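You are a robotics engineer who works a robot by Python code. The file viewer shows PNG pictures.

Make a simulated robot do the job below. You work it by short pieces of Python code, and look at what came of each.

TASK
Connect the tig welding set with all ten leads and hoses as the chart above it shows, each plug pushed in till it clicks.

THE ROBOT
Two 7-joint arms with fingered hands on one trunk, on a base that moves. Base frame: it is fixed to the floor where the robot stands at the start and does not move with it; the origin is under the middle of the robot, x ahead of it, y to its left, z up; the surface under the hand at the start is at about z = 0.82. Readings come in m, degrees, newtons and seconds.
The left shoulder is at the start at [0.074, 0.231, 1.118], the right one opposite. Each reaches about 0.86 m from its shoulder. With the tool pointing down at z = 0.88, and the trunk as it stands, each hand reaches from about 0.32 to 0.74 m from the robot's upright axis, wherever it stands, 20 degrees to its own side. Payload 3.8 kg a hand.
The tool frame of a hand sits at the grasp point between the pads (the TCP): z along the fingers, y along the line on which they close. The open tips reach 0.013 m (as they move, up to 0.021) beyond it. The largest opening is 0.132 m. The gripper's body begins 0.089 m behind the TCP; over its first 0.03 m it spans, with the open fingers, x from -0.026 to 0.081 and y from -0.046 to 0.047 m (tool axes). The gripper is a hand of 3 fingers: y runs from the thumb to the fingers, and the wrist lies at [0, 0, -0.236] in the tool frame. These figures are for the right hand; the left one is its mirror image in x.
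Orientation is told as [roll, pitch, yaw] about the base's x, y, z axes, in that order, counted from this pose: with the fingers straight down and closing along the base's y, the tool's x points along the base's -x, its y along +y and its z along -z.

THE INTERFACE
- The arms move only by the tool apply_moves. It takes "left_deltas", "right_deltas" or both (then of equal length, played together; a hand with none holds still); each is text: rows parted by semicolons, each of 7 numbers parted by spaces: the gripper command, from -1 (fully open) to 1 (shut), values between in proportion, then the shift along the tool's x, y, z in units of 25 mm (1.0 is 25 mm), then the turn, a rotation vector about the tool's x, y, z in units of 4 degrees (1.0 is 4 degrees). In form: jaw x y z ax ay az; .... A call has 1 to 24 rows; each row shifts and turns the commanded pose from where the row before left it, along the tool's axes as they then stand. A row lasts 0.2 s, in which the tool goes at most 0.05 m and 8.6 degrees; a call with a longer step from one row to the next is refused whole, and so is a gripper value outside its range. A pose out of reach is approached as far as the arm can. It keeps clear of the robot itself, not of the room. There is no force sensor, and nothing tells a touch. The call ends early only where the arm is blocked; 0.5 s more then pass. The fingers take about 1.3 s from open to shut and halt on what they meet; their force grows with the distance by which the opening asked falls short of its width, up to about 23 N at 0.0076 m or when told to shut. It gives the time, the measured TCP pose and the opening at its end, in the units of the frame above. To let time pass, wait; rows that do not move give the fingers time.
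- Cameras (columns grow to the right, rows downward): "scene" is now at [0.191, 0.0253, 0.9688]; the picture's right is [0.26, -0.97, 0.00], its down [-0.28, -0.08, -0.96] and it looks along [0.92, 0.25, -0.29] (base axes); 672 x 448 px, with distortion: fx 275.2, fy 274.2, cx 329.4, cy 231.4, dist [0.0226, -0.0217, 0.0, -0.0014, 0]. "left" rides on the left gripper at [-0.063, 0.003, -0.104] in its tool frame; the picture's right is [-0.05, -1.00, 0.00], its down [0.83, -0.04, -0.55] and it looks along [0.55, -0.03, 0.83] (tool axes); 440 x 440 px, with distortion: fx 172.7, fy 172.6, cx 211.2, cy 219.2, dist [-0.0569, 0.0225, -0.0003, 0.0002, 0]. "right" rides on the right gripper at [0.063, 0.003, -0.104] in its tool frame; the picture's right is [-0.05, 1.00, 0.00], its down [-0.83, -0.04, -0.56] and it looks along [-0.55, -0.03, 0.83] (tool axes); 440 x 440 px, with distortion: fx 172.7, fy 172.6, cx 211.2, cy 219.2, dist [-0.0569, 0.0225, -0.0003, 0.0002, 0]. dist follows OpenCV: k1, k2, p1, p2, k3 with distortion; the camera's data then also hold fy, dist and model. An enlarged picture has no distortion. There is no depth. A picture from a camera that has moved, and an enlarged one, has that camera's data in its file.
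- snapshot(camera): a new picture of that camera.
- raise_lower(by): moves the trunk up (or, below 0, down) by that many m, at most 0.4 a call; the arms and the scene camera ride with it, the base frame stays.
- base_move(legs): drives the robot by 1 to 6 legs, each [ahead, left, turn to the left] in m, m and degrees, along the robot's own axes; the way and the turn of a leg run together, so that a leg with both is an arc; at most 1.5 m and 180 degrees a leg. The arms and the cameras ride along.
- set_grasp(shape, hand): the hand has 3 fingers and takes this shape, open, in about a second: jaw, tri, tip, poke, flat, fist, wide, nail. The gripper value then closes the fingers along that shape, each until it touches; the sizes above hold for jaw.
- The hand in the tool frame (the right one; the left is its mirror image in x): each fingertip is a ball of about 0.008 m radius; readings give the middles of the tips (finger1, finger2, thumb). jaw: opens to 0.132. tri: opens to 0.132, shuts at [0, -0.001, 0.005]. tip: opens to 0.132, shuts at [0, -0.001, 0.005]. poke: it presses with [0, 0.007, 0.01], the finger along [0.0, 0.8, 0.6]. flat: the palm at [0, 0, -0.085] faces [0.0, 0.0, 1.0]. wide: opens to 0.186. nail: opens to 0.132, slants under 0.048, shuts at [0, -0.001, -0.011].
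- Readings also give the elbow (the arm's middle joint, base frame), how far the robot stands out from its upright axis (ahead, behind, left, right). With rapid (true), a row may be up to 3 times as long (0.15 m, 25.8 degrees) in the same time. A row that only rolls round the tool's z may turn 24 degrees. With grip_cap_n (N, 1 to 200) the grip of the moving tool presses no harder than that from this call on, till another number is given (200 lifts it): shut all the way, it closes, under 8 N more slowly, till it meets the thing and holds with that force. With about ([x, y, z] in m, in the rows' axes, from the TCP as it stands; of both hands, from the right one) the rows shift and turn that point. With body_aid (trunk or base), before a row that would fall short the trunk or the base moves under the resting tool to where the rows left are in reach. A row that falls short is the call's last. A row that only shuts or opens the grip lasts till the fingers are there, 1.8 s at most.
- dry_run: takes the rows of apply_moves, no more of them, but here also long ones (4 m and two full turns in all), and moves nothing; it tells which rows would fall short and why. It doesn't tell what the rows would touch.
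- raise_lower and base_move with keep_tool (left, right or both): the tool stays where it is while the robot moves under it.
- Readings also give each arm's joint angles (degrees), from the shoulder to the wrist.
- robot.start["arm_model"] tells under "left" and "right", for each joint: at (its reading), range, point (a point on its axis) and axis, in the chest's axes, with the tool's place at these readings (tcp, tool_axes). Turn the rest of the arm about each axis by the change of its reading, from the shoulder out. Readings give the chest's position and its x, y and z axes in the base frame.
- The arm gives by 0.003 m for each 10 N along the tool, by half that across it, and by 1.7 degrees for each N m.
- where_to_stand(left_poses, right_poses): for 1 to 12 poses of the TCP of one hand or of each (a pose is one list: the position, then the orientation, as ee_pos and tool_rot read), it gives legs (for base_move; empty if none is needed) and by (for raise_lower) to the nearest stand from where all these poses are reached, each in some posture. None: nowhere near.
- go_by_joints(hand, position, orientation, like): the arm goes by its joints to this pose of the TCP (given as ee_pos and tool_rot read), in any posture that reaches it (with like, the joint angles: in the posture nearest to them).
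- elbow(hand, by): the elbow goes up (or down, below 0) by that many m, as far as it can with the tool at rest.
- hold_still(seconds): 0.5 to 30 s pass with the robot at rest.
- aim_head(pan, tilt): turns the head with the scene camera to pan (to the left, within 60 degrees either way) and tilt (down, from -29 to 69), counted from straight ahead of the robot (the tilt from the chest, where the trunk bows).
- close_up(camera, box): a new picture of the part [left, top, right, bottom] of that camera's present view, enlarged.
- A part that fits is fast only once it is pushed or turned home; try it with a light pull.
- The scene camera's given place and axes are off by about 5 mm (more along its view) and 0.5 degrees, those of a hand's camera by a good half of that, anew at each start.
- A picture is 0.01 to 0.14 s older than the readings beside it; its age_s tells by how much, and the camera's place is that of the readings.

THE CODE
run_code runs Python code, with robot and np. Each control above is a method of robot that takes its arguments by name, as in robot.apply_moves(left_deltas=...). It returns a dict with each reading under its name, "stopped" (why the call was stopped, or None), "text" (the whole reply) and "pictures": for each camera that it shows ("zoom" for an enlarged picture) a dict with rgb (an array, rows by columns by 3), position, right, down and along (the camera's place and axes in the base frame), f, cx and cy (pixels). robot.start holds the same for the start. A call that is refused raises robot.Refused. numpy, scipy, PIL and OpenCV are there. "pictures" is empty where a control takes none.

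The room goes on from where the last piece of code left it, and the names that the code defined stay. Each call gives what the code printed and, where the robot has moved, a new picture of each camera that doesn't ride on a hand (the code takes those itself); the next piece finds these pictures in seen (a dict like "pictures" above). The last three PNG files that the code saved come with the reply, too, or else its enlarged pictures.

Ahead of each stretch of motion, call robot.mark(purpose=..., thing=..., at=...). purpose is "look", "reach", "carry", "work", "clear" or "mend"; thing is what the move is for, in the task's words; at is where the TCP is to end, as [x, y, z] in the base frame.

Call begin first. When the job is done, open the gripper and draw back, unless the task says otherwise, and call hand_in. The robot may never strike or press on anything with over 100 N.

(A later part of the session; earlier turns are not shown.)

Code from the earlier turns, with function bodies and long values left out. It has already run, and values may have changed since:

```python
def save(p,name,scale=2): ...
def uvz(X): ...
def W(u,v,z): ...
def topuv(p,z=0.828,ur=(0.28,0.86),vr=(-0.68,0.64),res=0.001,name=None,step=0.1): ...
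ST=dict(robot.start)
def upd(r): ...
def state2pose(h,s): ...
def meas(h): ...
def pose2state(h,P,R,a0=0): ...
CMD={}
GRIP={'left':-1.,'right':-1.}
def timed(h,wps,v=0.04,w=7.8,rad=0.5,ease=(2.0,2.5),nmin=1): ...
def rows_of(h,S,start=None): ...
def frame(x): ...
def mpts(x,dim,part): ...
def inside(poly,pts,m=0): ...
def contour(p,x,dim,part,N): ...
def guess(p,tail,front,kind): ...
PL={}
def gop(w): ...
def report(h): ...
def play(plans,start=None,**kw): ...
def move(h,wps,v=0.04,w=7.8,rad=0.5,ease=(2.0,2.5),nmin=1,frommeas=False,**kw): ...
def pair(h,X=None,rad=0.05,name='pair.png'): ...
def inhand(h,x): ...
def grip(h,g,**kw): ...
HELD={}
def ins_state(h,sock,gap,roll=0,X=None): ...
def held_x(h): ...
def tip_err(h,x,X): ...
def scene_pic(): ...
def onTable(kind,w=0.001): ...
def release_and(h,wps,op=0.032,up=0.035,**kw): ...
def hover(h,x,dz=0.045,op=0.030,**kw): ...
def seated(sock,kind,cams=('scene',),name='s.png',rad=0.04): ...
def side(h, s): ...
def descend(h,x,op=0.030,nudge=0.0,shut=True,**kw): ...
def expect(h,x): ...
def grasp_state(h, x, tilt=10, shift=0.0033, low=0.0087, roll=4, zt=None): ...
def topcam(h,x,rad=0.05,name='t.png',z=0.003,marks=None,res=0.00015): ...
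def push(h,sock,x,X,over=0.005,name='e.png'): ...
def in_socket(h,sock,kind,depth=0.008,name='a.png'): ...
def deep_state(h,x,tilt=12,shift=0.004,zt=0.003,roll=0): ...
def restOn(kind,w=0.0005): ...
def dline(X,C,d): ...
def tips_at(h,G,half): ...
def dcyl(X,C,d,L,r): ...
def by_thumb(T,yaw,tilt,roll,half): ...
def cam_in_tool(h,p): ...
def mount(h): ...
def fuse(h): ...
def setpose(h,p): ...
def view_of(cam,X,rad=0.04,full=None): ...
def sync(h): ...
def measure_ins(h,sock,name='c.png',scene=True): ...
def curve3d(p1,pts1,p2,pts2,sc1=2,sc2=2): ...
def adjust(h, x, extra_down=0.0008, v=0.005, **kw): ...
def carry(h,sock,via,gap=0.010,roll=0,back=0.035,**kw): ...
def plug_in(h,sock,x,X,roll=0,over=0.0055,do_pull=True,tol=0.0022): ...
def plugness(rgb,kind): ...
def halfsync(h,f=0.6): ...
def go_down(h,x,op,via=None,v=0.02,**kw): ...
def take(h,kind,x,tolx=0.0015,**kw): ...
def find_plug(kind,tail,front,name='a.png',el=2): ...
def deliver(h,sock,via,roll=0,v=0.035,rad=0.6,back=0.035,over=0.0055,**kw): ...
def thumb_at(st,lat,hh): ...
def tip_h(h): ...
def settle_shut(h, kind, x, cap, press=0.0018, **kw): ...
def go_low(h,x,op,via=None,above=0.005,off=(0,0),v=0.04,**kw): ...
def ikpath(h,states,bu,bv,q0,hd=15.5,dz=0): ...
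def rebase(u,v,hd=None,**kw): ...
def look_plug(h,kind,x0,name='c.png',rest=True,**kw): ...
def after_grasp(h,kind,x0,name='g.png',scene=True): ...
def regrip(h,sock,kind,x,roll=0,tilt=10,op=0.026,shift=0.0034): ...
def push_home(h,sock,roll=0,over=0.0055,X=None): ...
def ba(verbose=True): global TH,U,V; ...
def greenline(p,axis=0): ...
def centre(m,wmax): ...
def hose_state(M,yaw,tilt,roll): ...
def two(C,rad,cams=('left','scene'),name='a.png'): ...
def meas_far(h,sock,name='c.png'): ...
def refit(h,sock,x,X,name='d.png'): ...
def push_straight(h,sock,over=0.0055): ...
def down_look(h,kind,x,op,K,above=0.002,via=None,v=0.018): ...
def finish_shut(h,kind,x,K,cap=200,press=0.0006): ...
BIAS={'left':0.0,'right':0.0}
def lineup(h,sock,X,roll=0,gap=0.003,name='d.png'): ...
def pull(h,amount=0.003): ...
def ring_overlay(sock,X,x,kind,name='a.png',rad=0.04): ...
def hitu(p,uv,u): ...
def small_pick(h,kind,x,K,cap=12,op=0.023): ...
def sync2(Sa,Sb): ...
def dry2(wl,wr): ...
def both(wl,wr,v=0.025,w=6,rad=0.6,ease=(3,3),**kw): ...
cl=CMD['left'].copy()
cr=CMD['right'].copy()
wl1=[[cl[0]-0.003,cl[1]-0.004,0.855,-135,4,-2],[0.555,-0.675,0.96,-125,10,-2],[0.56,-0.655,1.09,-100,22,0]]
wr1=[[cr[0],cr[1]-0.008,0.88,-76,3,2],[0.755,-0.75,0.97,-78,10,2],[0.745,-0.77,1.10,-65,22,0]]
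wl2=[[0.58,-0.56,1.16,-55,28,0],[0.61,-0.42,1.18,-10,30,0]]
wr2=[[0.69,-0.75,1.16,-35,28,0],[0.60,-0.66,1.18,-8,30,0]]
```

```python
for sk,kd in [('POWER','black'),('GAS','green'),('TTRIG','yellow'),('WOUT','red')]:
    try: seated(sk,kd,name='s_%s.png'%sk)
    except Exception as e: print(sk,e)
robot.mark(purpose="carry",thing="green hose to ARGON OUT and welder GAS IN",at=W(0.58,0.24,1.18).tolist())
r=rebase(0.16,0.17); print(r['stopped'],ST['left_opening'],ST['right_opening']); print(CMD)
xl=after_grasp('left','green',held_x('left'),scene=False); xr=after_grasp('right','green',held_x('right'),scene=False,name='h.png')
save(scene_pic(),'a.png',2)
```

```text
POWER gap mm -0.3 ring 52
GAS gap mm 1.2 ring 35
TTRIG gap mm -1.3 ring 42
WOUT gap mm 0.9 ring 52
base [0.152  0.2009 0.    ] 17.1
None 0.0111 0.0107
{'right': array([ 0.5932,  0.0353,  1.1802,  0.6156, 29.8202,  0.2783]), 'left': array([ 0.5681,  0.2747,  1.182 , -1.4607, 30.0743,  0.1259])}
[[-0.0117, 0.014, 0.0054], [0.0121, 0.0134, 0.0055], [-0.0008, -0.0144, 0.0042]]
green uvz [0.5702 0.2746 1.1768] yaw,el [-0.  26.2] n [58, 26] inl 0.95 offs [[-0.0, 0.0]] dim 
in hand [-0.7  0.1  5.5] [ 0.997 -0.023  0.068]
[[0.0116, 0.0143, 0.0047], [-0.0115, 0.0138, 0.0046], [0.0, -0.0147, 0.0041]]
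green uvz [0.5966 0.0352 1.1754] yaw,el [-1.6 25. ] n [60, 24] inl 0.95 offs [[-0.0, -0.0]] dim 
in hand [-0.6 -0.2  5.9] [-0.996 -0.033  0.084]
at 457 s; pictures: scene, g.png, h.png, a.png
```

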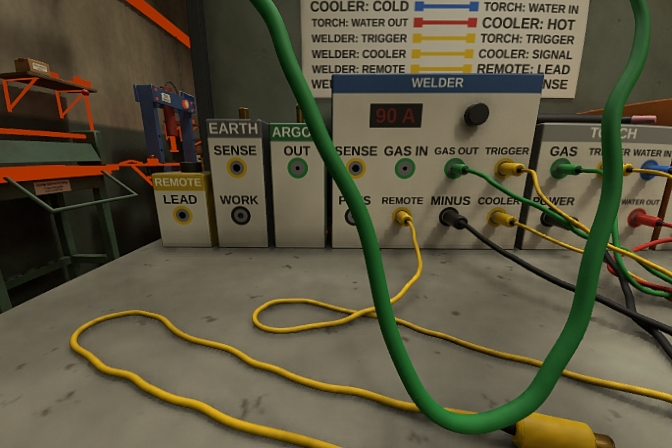

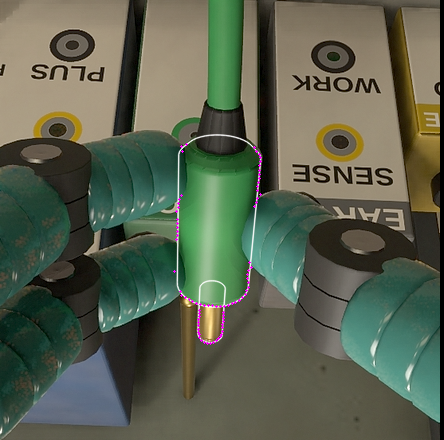

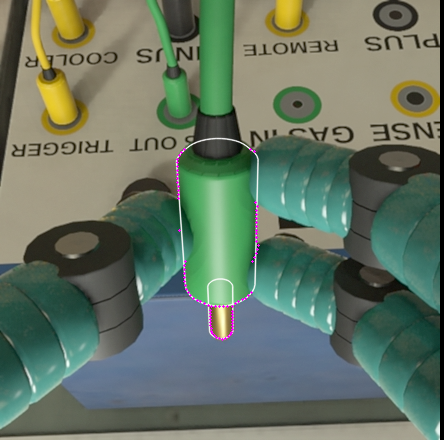

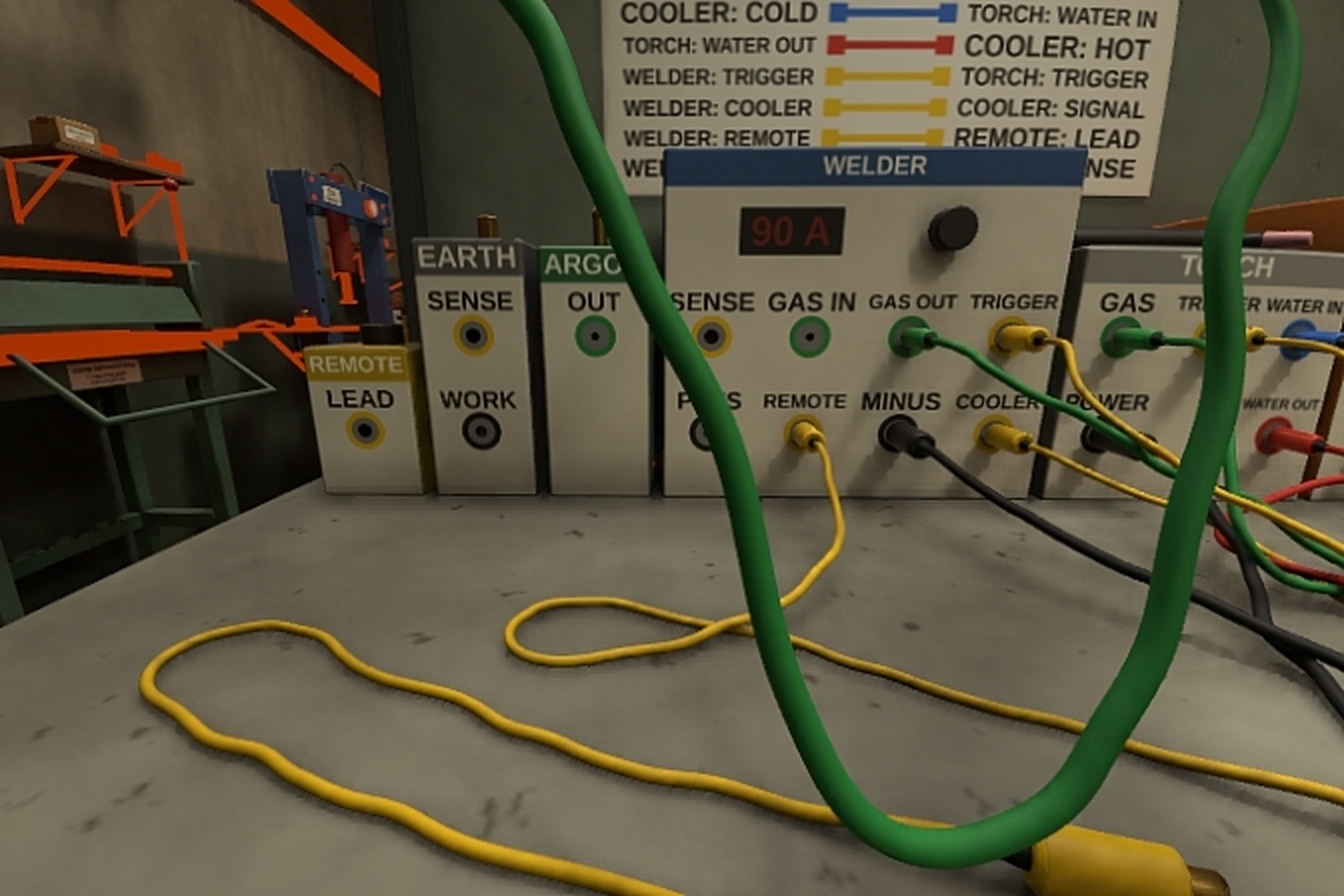

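```python
Il=ins_state('left','ARGON',0.010,0); Ir=ins_state('right','GASIN',0.010,0); Ir[4]+=2; Ir[2]-=0.001; print(Il,Ir)
wl=[[0.68,0.275,1.13,0,22,0],list(Il+[-0.03,0,0.012,0,3,0]),list(Il)]
wr=[[0.68,0.07,1.13,0,22,0],list(Ir+[-0.03,0,0.012,0,3,0]),list(Ir)]
dry2(wl+[Il+[0.025,0,0,0,6,0]],wr+[Ir+[0.025,0,0,0,6,0]])
robot.mark(purpose="carry",thing="green plugs to ARGON OUT and welder GAS IN",at=W(*Ir[:3]).tolist())
both(wl,wr,v=0.022,w=5,ease=(3,4))
print(ST['left_fingertips'],ST['right_fingertips'])
xr,Xr=measure_ins('right','GASIN',name='c.png')
xl,Xl=measure_ins('left','ARGON',name='d.png')
```

```text
[ 0.7674  0.265   0.9663 -1.3423  3.8965  0.    ] [0.766  0.0898 0.9655 1.8697 6.7927 0.    ]
every row is in reach
left fingertips at the last pose, as now bent (base frame): [[0.679, 0.459, 0.959], [0.702, 0.466, 0.962], [0.683, 0.489, 0.962]]
right fingertips at the last pose, as now bent (base frame): [[0.722, 0.317, 0.958], [0.744, 0.323, 0.963], [0.741, 0.294, 0.961]]
left t 461.1 uvz [0.7665 0.2662 0.966 ] err mm [-0.9  1.2 -0.3] rot err [-0.1 -0.1 -0.1] open 0.0115 q [119.7, 39.2, -74.3, 65.8, 95.0, -93.7, -39.1]
right t 461.1 uvz [0.7682 0.0908 0.9652] err mm [ 2.1  1.1 -0.3] rot err [-0.2  0.2  0. ] open 0.0106 q [120.6, 50.8, -80.4, 76.3, 97.5, -88.3, -38.8]
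[[-0.0118, 0.0127, 0.0048], [0.0121, 0.0125, 0.005], [-0.0008, -0.0144, 0.0042]] [[0.0116, 0.0143, 0.0047], [-0.0115, 0.0138, 0.0046], [0.0, -0.0147, 0.0041]]
green uvz [0.7695 0.0906 0.9587] yaw,el [0.1 3.7] n [60, 25, 32, 0] inl 0.92 offs [[0.0, 0.0], [0.9, 0.3]] dim 
ring (np.float64(16.62), 66) vs model [ 0.3  0.3 -0.2] | tip-socket mm [-8.   0.7  0.1] in hand [-1.   0.   6.7] [-0.998 -0.03   0.05 ]
green uvz [0.7663 0.2658 0.9603] yaw,el [-0.3  1.7] n [64, 26, 44, 0] inl 0.94 offs [[0.0, 0.0], [0.4, 0.1]] dim 
ring (np.float64(16.78), 67) vs model [-0.3 -0.3  0.1] | tip-socket mm [-10.5   1.    0.3] in hand [-0.5 -0.   6. ] [ 0.999 -0.02   0.04 ]
at 461 s; pictures: scene, c.png, d.png
```

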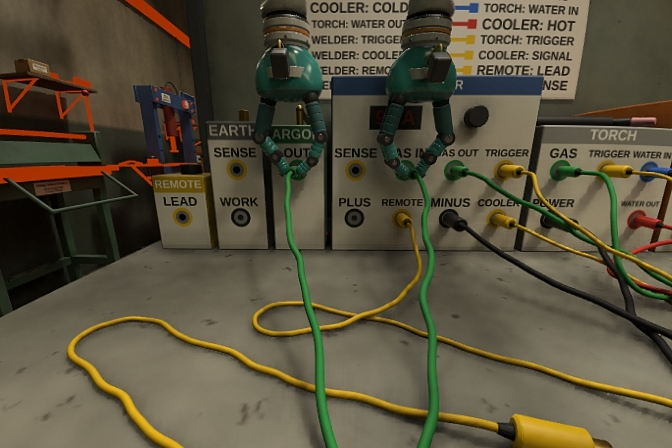

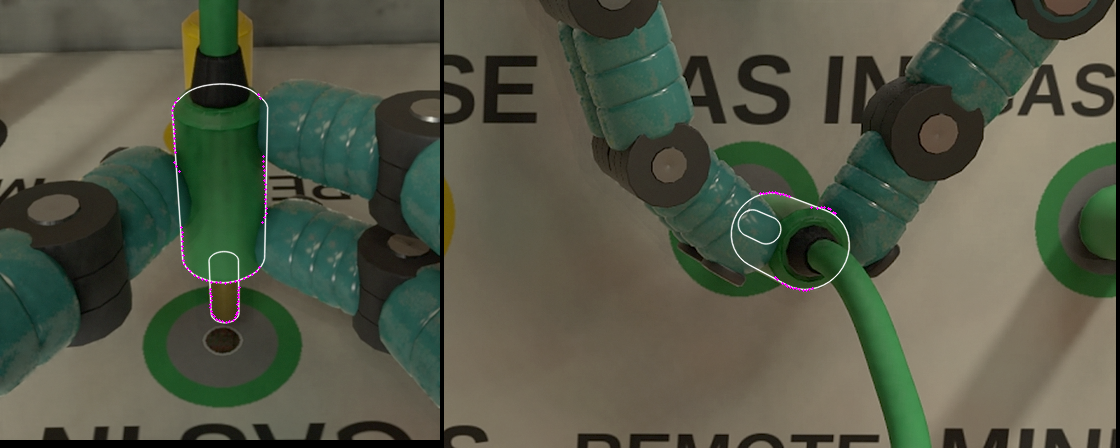

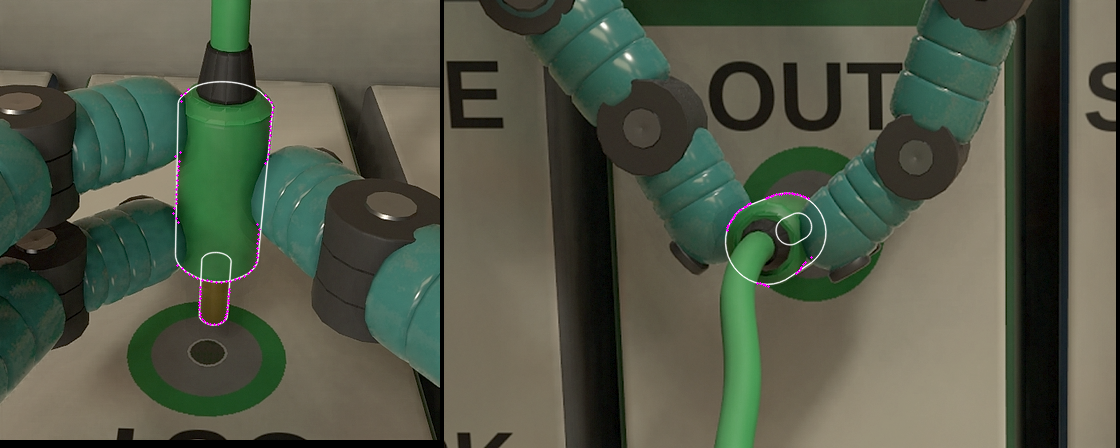

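```python
er=tip_err('right',xr,Xr); el_=tip_err('left',xl,Xl)
both([CMD['left']+[-el_[0]-0.003,-el_[1],-el_[2],0,0,0]],[CMD['right']+[-er[0]-0.003,-er[1],-er[2]+0.0003,0,-0.8,0]],v=0.004,w=3,ease=(1,1.5))
xr,Xr=measure_ins('right','GASIN',name='c.png')
xl,Xl=measure_ins('left','ARGON',name='d.png')
```

```text
left t 462.4 uvz [0.7753 0.2661 0.9653] err mm [ 0.4  2.2 -0.7] rot err [-0.1 -0.1  0. ] open 0.0115 q [119.7, 37.8, -74.4, 62.6, 94.6, -93.6, -41.0]
right t 462.4 uvz [0.7738 0.0899 0.9652] err mm [ 2.8  0.9 -0.5] rot err [-0.1  0.3 -0.1] open 0.0106 q [120.5, 49.7, -80.2, 73.3, 98.1, -89.2, -40.8]
green uvz [0.7758 0.0893 0.959 ] yaw,el [0.2 3.3] n [57, 25, 34, 0] inl 0.89 offs [[0.0, 0.0], [0.7, 0.2]] dim 
ring (np.float64(16.52), 53) vs model [0.7 0.1 0.1] | tip-socket mm [-2.1 -0.4 -0.1] in hand [-1.2 -0.   6.9] [-0.999 -0.028  0.042]
green uvz [0.7754 0.2663 0.9586] yaw,el [-0.3  2.1] n [60, 26, 40, 0] inl 0.94 offs [[0.0, 0.0], [0.9, 0.1]] dim 
ring (np.float64(16.76), 57) vs model [-0.2  0.8  0.3] | tip-socket mm [-1.5  0.5 -1.3] in hand [-0.2 -0.   6.4] [ 0.999 -0.018  0.033]
at 462 s; pictures: scene, c.png, d.png
```

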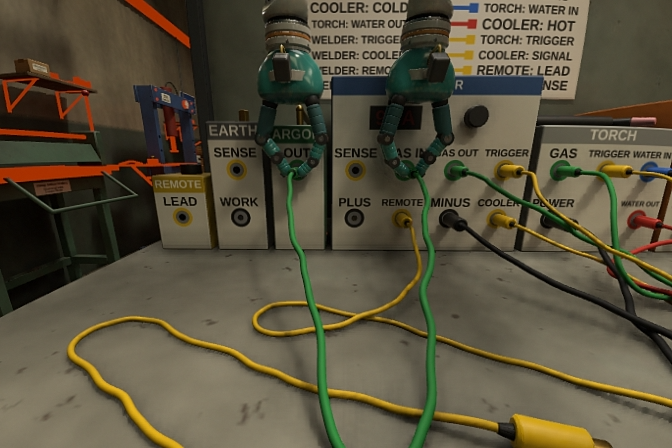

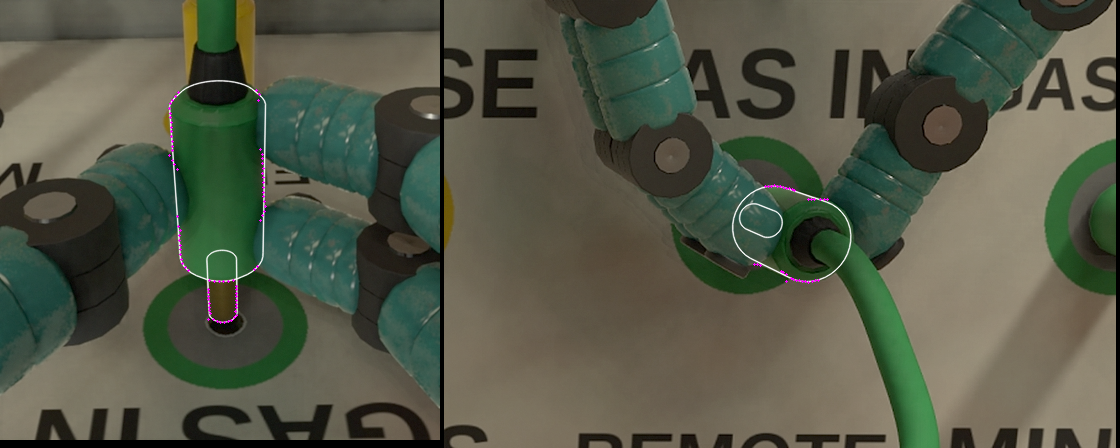

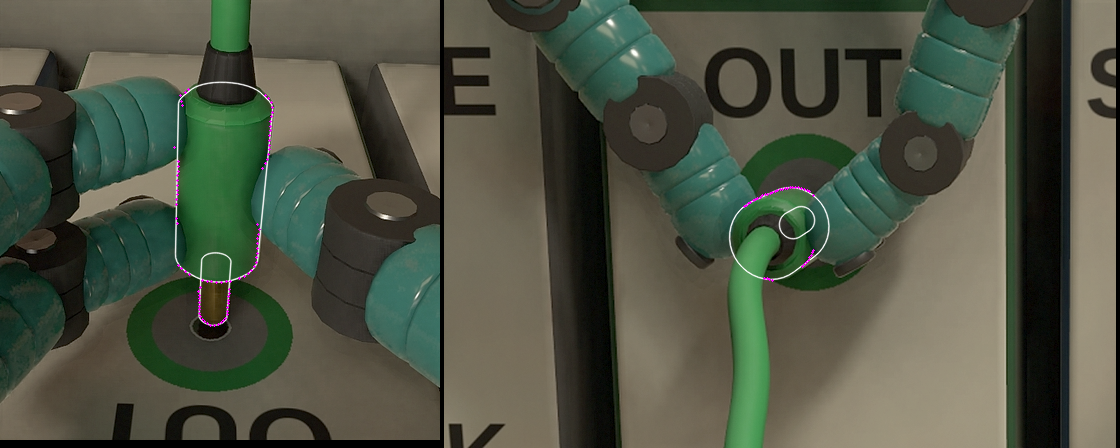

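```python
al=CMD['left']+[0,-0.0008,0.0013,0,0,0]; ar=CMD['right']+[0.0005,0.0004,0,0,0,0]
robot.mark(purpose="work",thing="green plugs into ARGON OUT and welder GAS IN",at=W(*(ar[:3]+[0.01,0,0])).tolist())
both([al,al+[0.0105,0,0,0,0,0]],[ar,ar+[0.0103,0,0,0,0,0]],v=0.003,rad=0.2,ease=(1,1))
print(ST['left_fingertips'],ST['right_fingertips'])
xr,Xr=measure_ins('right','GASIN',name='c.png')
xl,Xl=measure_ins('left','ARGON',name='d.png')
```

```text
left t 463.6 uvz [0.783  0.2643 0.9676] err mm [-2.4  1.1  0.3] rot err [-0.2 -0.1  0.1] open 0.0116 q [120.1, 35.9, -74.4, 58.0, 94.3, -94.0, -43.5]
right t 463.6 uvz [0.7815 0.0887 0.9659] err mm [-0.3 -0.7  0.2] rot err [-0.2  0.4 -0.1] open 0.0104 q [120.4, 48.3, -80.2, 70.2, 97.9, -89.5, -42.6]
[[-0.0118, 0.0127, 0.0048], [0.0113, 0.0128, 0.005], [-0.0008, -0.0144, 0.0042]] [[0.0116, 0.0143, 0.0047], [-0.0112, 0.0136, 0.0061], [-0.0004, -0.0129, 0.0037]]
green uvz [0.7826 0.0893 0.9589] yaw,el [0.4 4.4] n [63, 10, 36, 0] inl 0.83 offs [[0.0, 0.0], [0.5, -0.0]] dim 
ring (np.float64(16.31), 39) vs model [ 0.5 -0.1  0.2] | tip-socket mm [ 5.  -0.1  0.3] in hand [-0.9  0.2  6.7] [-0.999 -0.026  0.022]
green uvz [0.7831 0.2653 0.9605] yaw,el [-0.2  2.9] n [61, 5, 45, 0] inl 0.9 offs [[0.0, 0.0], [0.4, 0.1]] dim 
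ring (np.float64(16.95), 38) vs model [-0.3  0.7 -0.7] | tip-socket mm [ 6.2 -0.3  2. ] in hand [-0.3 -0.2  6.6] [ 1.    -0.018  0.018]
at 464 s; pictures: scene, c.png, d.png
```

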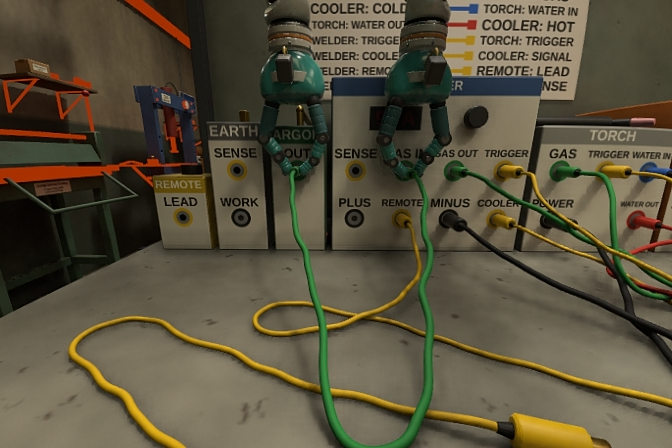

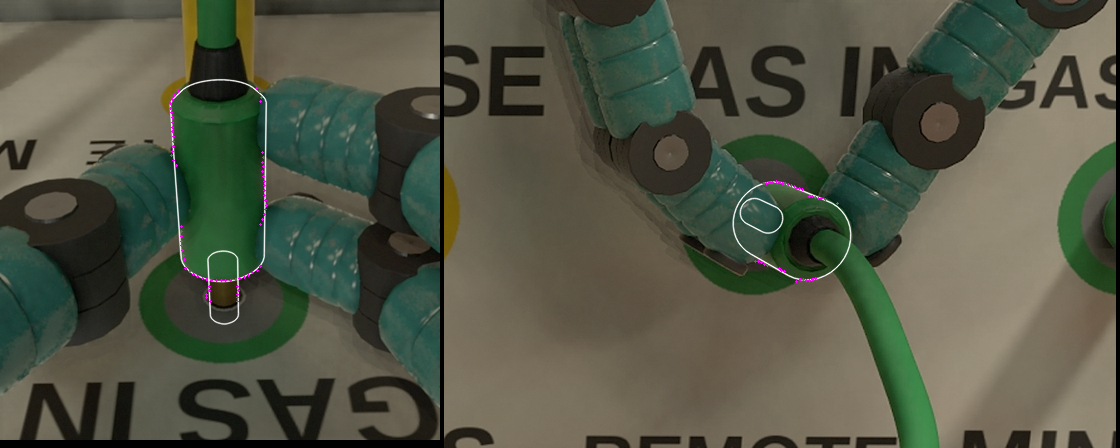

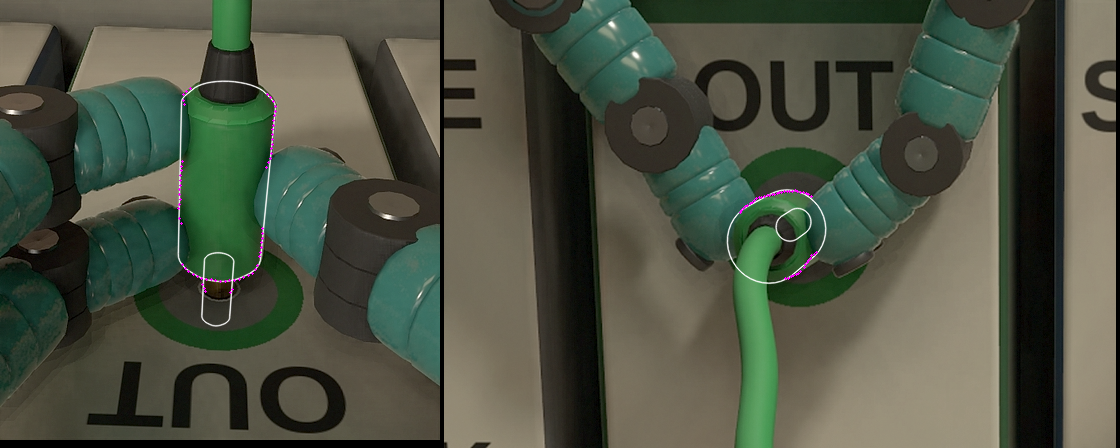

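```python
bl=CMD['left']+[0.0018,0,-0.0005,0,0,0]; br=CMD['right']+[0.003,0,0.0003,0,-0.5,0]; g=gop(0.025)
play({'left':np.array([np.r_[bl,1.0]]*3),'right':np.array([np.r_[(br+CMD['right'])/2,1.0]]+[np.r_[br,1.0]]*2)})
play({'left':np.array([np.r_[bl+[-0.002,0,0,0,0,0],g]]),'right':np.array([np.r_[br+[-0.002,0,0,0,0,0],g]])})
xr=in_socket('right','GASIN','green',0.007,name='c.png'); xl=in_socket('left','ARGON','green',0.007,name='d.png')
```

```text
left t 464.5 uvz [0.7842 0.2653 0.9667] err mm [-3.   2.1 -0.1] rot err [-0.2 -0.1  0. ] open 0.0117 q [120.1, 35.5, -74.4, 57.3, 94.2, -94.0, -44.0]
right t 464.5 uvz [0.7844 0.09   0.9681] err mm [-0.5  0.6  2.1] rot err [-0.3 -0.  -0. ] open 0.0104 q [120.5, 47.8, -80.1, 68.8, 97.9, -89.7, -43.5]
left t 465.2 uvz [0.7846 0.264  0.9658] err mm [-0.6  0.9 -1. ] rot err [-0.2 -0.1  0. ] open 0.0155 q [120.0, 35.8, -74.3, 58.1, 94.1, -93.9, -43.5]
right t 465.2 uvz [0.7844 0.0899 0.9676] err mm [1.6 0.4 1.6] rot err [-0.2 -0.1 -0.1] open 0.0145 q [120.5, 48.0, -80.1, 69.4, 97.8, -89.6, -43.1]
green uvz [0.7857 0.0896 0.9604] yaw,el [0.8 3.6] n [93, 17] inl 0.94 offs [[0.0, 0.0], [0.7, 0.8]] dim 
front face - socket mm [-5.8  0.2  0.7]
green uvz [0.7846 0.2647 0.961 ] yaw,el [0.3 2.6] n [91, 25] inl 0.95 offs [[0.0, 0.0], [0.4, 0.7]] dim 
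front face - socket mm [-6.9 -0.1  1. ]
at 465 s; pictures: scene, c.png, d.png
```

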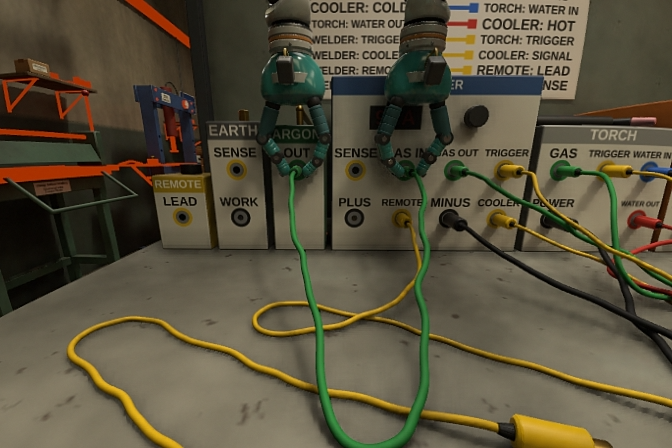

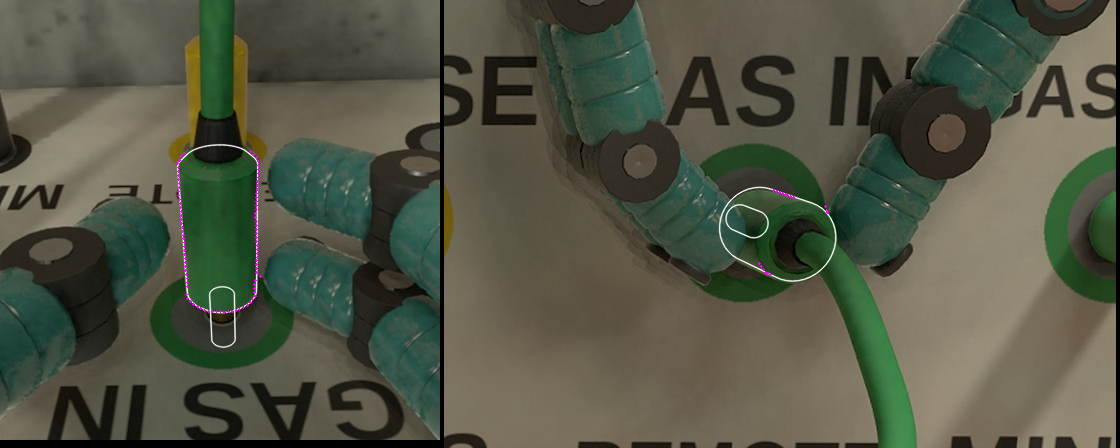

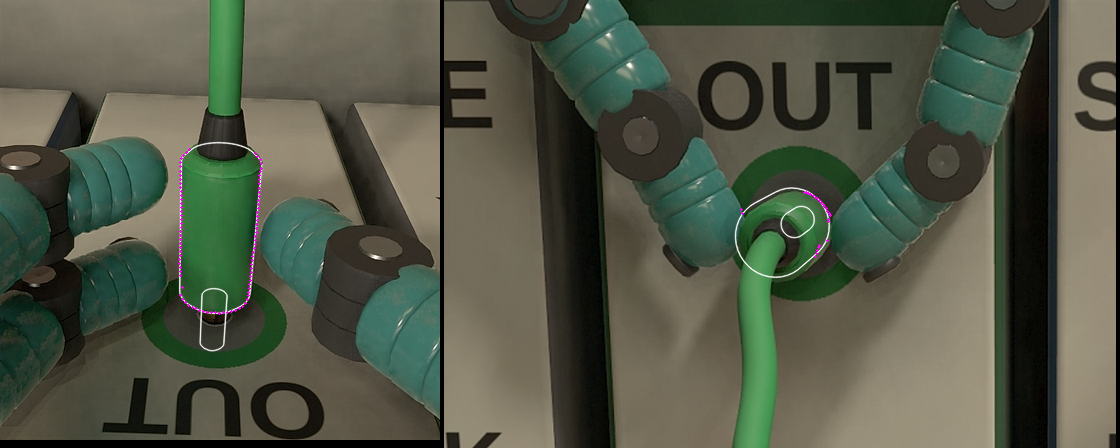

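```python
T={}
for h,xx in (('left',xl),('right',xr)):
    D=deep_state(h,xx,tilt=9.5,shift=0.003,zt=0.003,roll=0); now=pose2state(h,*meas(h),a0=0); T[h]=CMD[h]+(D-now)
g=gop(0.024); n=4; pl={}
for h in T:
    S=timed(h,[list(T[h])+[g]],v=0.004,w=5,ease=(1,1.5),nmin=n); pl[h]=np.r_[S,S[-1:]]
m=max(len(S) for S in pl.values())
pl={h:np.r_[S,np.repeat(S[-1:],m-len(S),0),[np.r_[T[h],1.0]]] for h,S in pl.items()}
robot.mark(purpose="reach",thing="bodies of the green plugs in ARGON OUT and GAS IN",at=W(*T['right'][:3]).tolist())
play(pl,grip_cap_n=200)
xr=after_grasp('right','green',xr,name='c.png'); xl=after_grasp('left','green',xl,name='d.png')
```

```text
left t 467.6 uvz [0.7797 0.2636 0.9647] err mm [-1.  -0.5 -0.3] rot err [-0.   0.3 -0.2] open 0.0123 q [120.6, 41.6, -76.7, 72.3, 90.3, -87.8, -33.5]
right t 467.6 uvz [0.7824 0.0903 0.9636] err mm [1.8 0.2 0.8] rot err [0.  0.3 0.2] open 0.0114 q [121.8, 52.8, -82.6, 80.5, 93.9, -82.9, -35.3]
[[0.0117, 0.0133, 0.0054], [-0.0124, 0.0141, 0.0055], [0.0, -0.014, 0.0043]]
green uvz [0.7851 0.0896 0.96  ] yaw,el [0.1 3.4] n [82, 0, 41, 0] inl 0.93 offs [[0.0, 0.0], [0.4, 0.4]] dim 
in hand [-3.  -0.1  4.1] [-0.987 -0.015  0.162]
[[-0.0117, 0.0137, 0.0046], [0.0113, 0.0135, 0.0054], [-0.0003, -0.0138, 0.0049]]
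green uvz [0.7844 0.2637 0.9603] yaw,el [0.5 3.1] n [71, 0, 53, 0] inl 0.94 offs [[-0.0, 0.0], [0.1, 0.4]] dim 
in hand [4.  0.3 5. ] [ 0.988 -0.007  0.152]
at 468 s; pictures: scene, c.png, d.png
```

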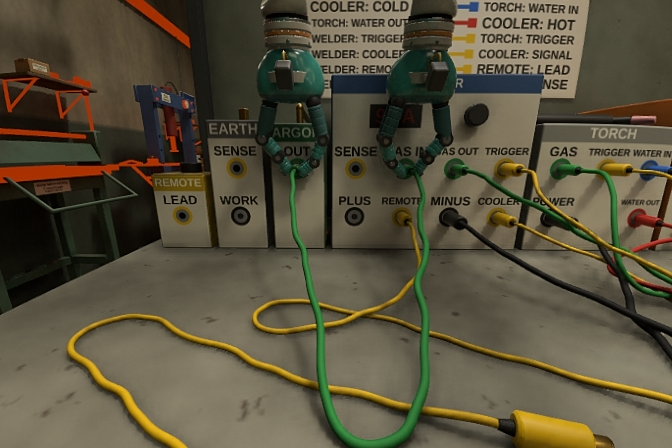

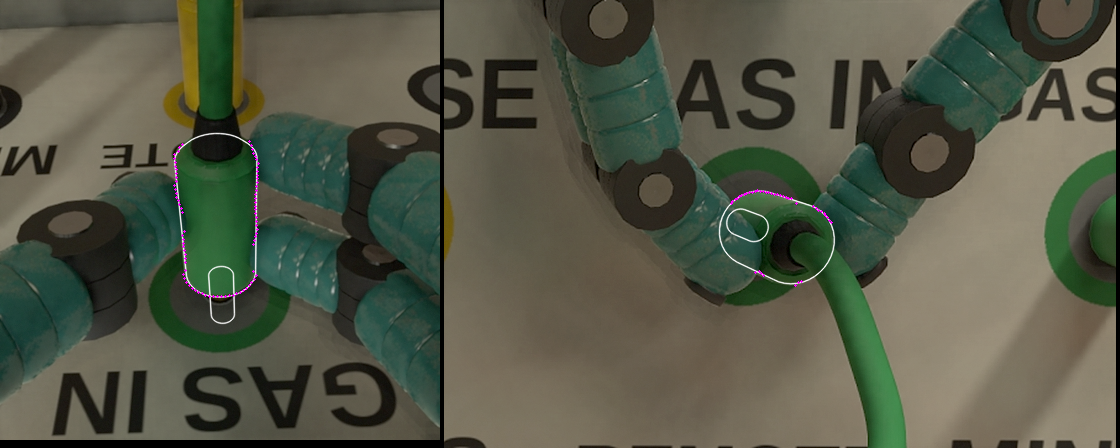

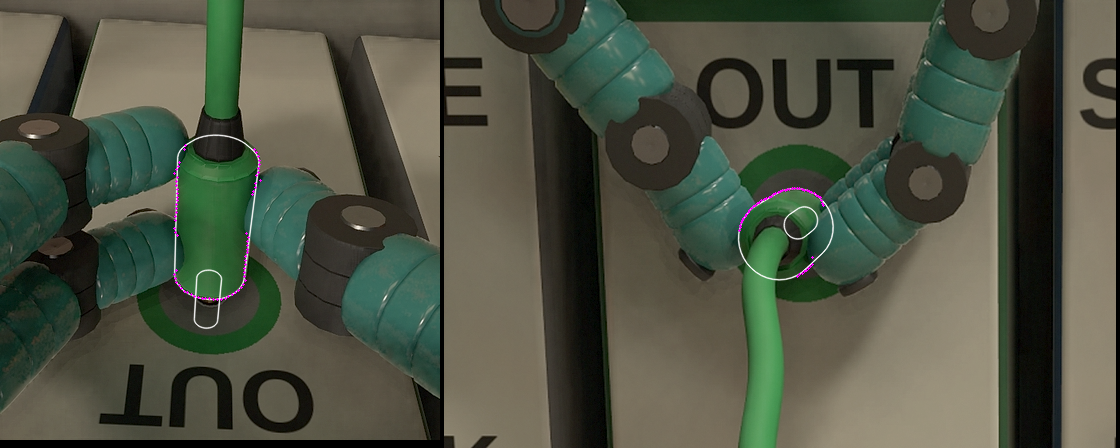

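```python
BIAS['right']=0.001; BIAS['left']=0
xr,Xr,ok1=push_home('right','GASIN',0,over=0.0055); print(ok1)
import shutil; shutil.copy('f.png' if ok1 else 'e.png','r.png')
xl,Xl,ok2=push_home('left','ARGON',0,over=0.0065); print(ok2)
```

```text
right t 469.1 uvz [0.7894 0.0902 0.9644] err mm [-3.3 -0.   0.6] rot err [-0.1  0.6  0.2] open 0.0118 q [121.6, 49.4, -82.1, 72.4, 96.6, -86.0, -40.4]
[[0.0117, 0.0133, 0.0054], [-0.0112, 0.0128, 0.0041], [0.0, -0.0135, 0.0038]]
green uvz [0.7921 0.0904 0.9607] yaw,el [-1.1  1.4] n [77, 0, 36, 0] inl 0.88 offs [[0.0, 0.0], [0.9, 0.2]] dim 
ring (np.float64(17.49), 22) vs model [0. 0. 0.] | tip-socket mm [15.   0.2  0.7] in hand [-2.6  0.3  3.6] [-0.991 -0.034  0.133]
right t 470.0 uvz [0.7893 0.0895 0.964 ] err mm [ 4.3 -0.7  0.2] rot err [ 0.1 -0.1  0.1] open 0.0118 q [121.6, 50.2, -81.9, 74.3, 96.1, -85.6, -39.0]
hand came back mm -0.3
green uvz [0.7927 0.09   0.9611] yaw,el [-0.9  1.2] n [76, 0, 29, 0] inl 0.9 offs [[0.0, 0.0], [0.9, 0.5]] dim 
ring (np.float64(16.46), 25) vs model [0.3 0.  0.6] | tip-socket mm [15.3 -0.1  0.3] in hand [-3.2  0.3  3.7] [-0.989 -0.029  0.147]
True
left t 471.6 uvz [0.7877 0.2647 0.9665] err mm [-6.8 -1.1  1.1] rot err [ 0.1  0.5 -0.3] open 0.0127 q [120.7, 38.8, -76.2, 64.7, 92.4, -90.0, -38.9]
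[[-0.0117, 0.0137, 0.0046], [0.0113, 0.0135, 0.0054], [0.0004, -0.0128, 0.0031]]
green uvz [0.7916 0.2645 0.9616] yaw,el [0.2 1.3] n [69, 0, 57, 0] inl 0.92 offs [[0.0, 0.0], [0.3, 0.6]] dim 
ring (np.float64(16.72), 29) vs model [-0.  -0.2  0.4] | tip-socket mm [14.5 -0.   1.1] in hand [3.3 0.3 4.6] [ 0.992 -0.012  0.128]
left t 472.5 uvz [0.7856 0.2658 0.9647] err mm [ 0.9  0.  -0.7] rot err [-0.  -0.  -0.1] open 0.0126 q [120.6, 39.7, -76.0, 66.8, 91.9, -89.7, -37.4]
hand came back mm 2.1
green uvz [0.7904 0.2648 0.9613] yaw,el [0.2 1.3] n [67, 0, 49, 0] inl 0.91 offs [[0.0, 0.0], [0.4, 0.3]] dim 
ring (np.float64(16.64), 30) vs model [ 0.1  0.1 -1. ] | tip-socket mm [13.2 -0.1  2.2] in hand [3.9 0.4 4.5] [ 0.991 -0.006  0.135]
True
at 473 s; pictures: scene, r.png, e.png, f.png
```

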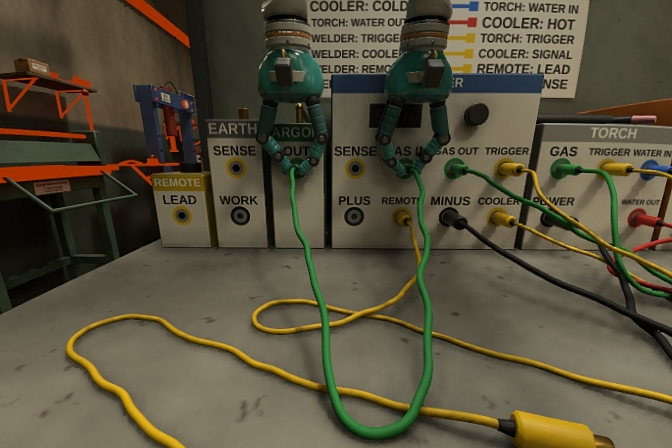

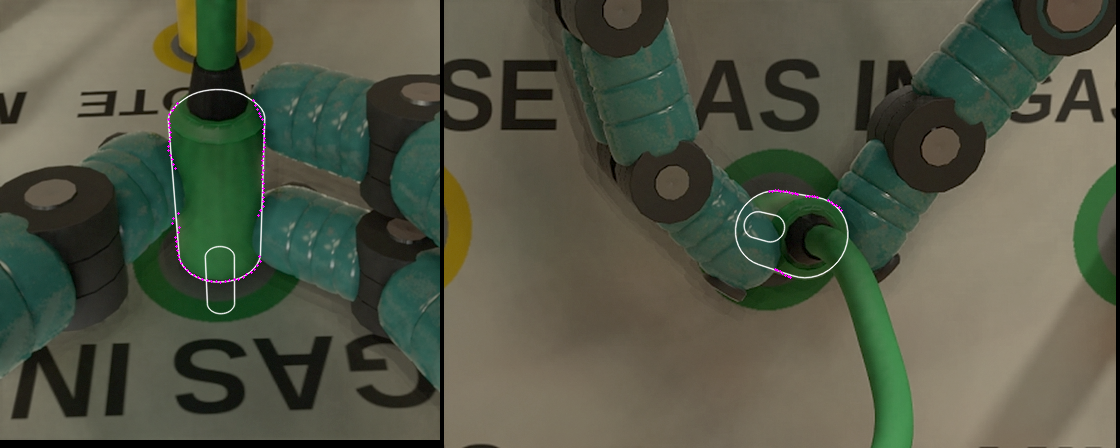

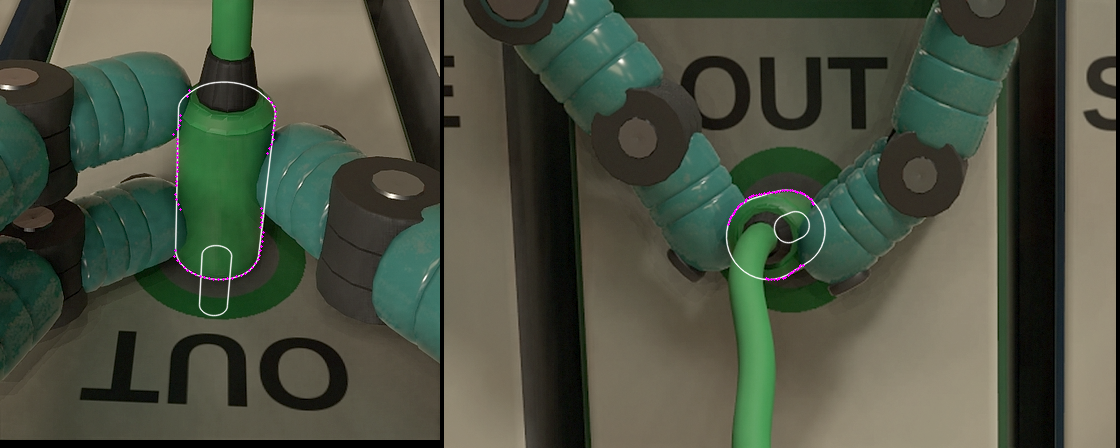

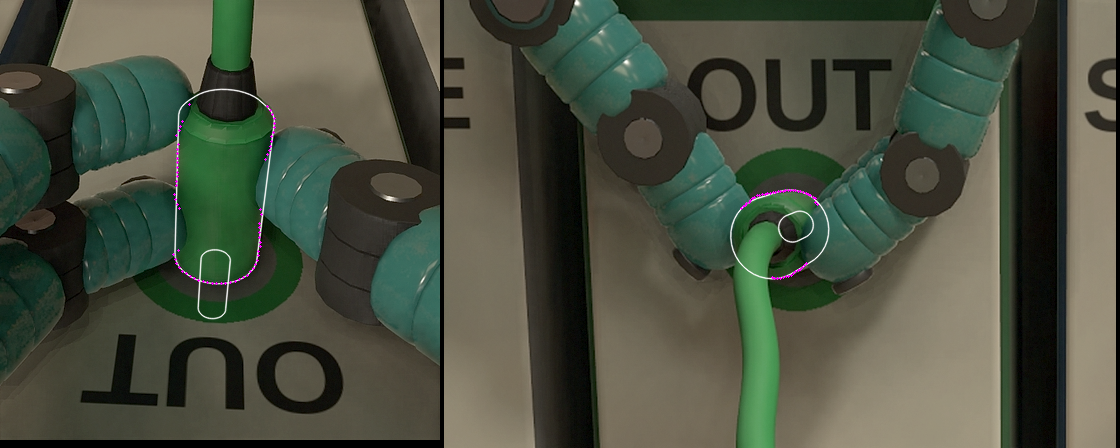

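```python
r=upd(robot.aim_head(pan=-48,tilt=28))
s=scene_pic(); save(s,'a.png',2)
topuv(s,z=0.828,ur=(0.30,0.70),vr=(-0.2,0.25),res=0.0005,name='b.png',step=0.05)
```

```text
at 474 s; pictures: scene, a.png, b.png
```

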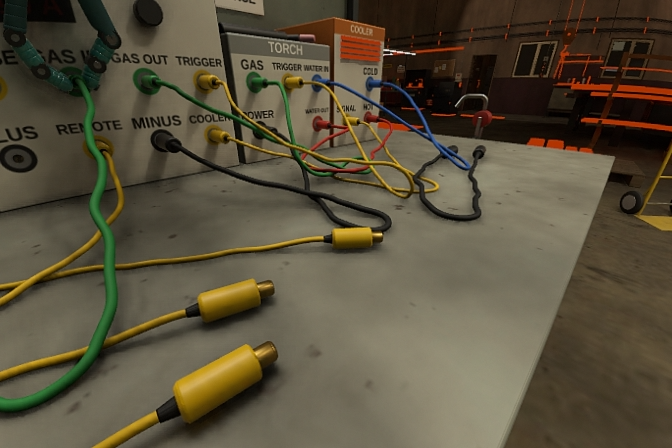

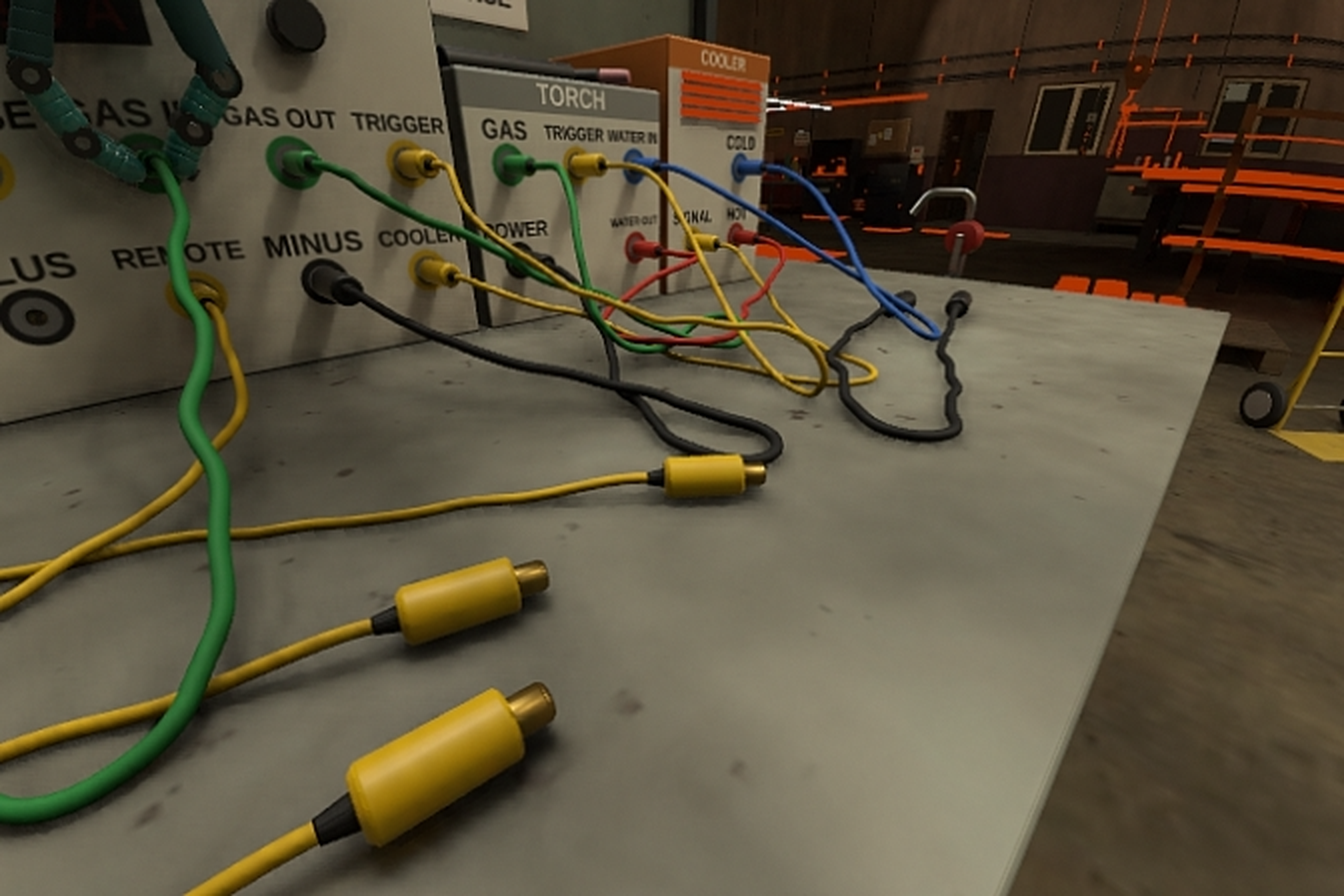

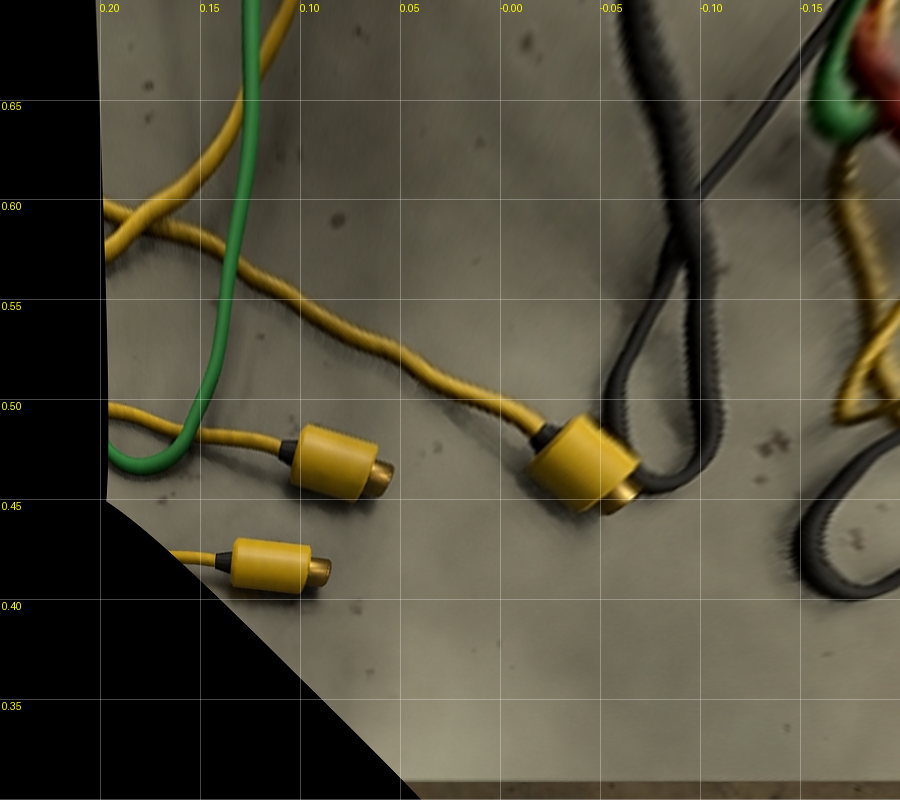

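```python
x=find_plug('yellow',(333,239),(371,238),name='a.png'); PL['yb2']=x
KY2=dict(tilt=9,roll=4,shift=0.0026,low=0.0093)
Hh=hover('left',x,dz=0.04,op=0.026,**KY2); g=gop(0.026)
pl={}
for h,wps in (('left',[[0.70,0.25,1.025,-10,10,0,g],[0.56,0.10,0.98,-75,9,-2,g],Hh]),('right',[[0.70,0.05,1.035,-10,9,0,g],[0.62,-0.20,1.08,-70,9,3,g]])):
    halfsync(h); c=CMD[h].copy(); R=state2pose(h,c)[1]; a=c.copy(); a[:3]+=uvz(-R[:,2]*0.03)+[-0.008,0,0]; GRIP[h]=g
    pl[h]=np.r_[[np.r_[c,g]]*2,timed(h,[list(a)+[g]]+wps,v=0.04,w=8,rad=0.6,ease=(2,3))]
print({h:len(S) for h,S in pl.items()})
robot.mark(purpose="reach",thing="second plug of the yellow remote lead",at=W(*grasp_state('left',x,**KY2)[:3]).tolist())
play(pl); HELD.clear()
h='left'
x=look_plug(h,'yellow',x); PL['yb2']=x
topcam(h,x,rad=0.05,marks=(grasp_state(h,x,**KY2),0.024),z=0.004)
```

```text
yellow uvz [ 0.4623 -0.0342  0.8304] yaw,el [-130.1    0.6] n [51, 23] inl 0.92 offs [[-0.0, -0.7]] dim 
{'left': 23, 'right': 15}
left t 479.9 uvz [ 0.4658 -0.0315  0.8754] err mm [ 1.1  0.3 -0.3] rot err [ 0.1 -0.   0.2] open 0.0256 q [119.5, 1.4, -72.9, 76.7, 97.2, -85.4, -120.6]
right t 479.9 uvz [ 0.6182 -0.2009  1.0808] err mm [-1.8 -0.9  0.8] rot err [-0.1 -0.1 -0. ] open 0.0253 q [129.0, 99.1, -78.3, 103.3, 102.9, -106.5, 14.2]
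yellow uvz [ 0.4641 -0.0341  0.8298] yaw,el [-129.6    0.7] n [86, 22, 65, 18] inl 0.92 offs [[0.0, -0.0], [0.8, -0.7]] dim 
in tool [-3.5 -5.  45.1] [ 0.99  -0.003  0.141]
at 480 s; pictures: scene, a.png, c.png, t.png
```

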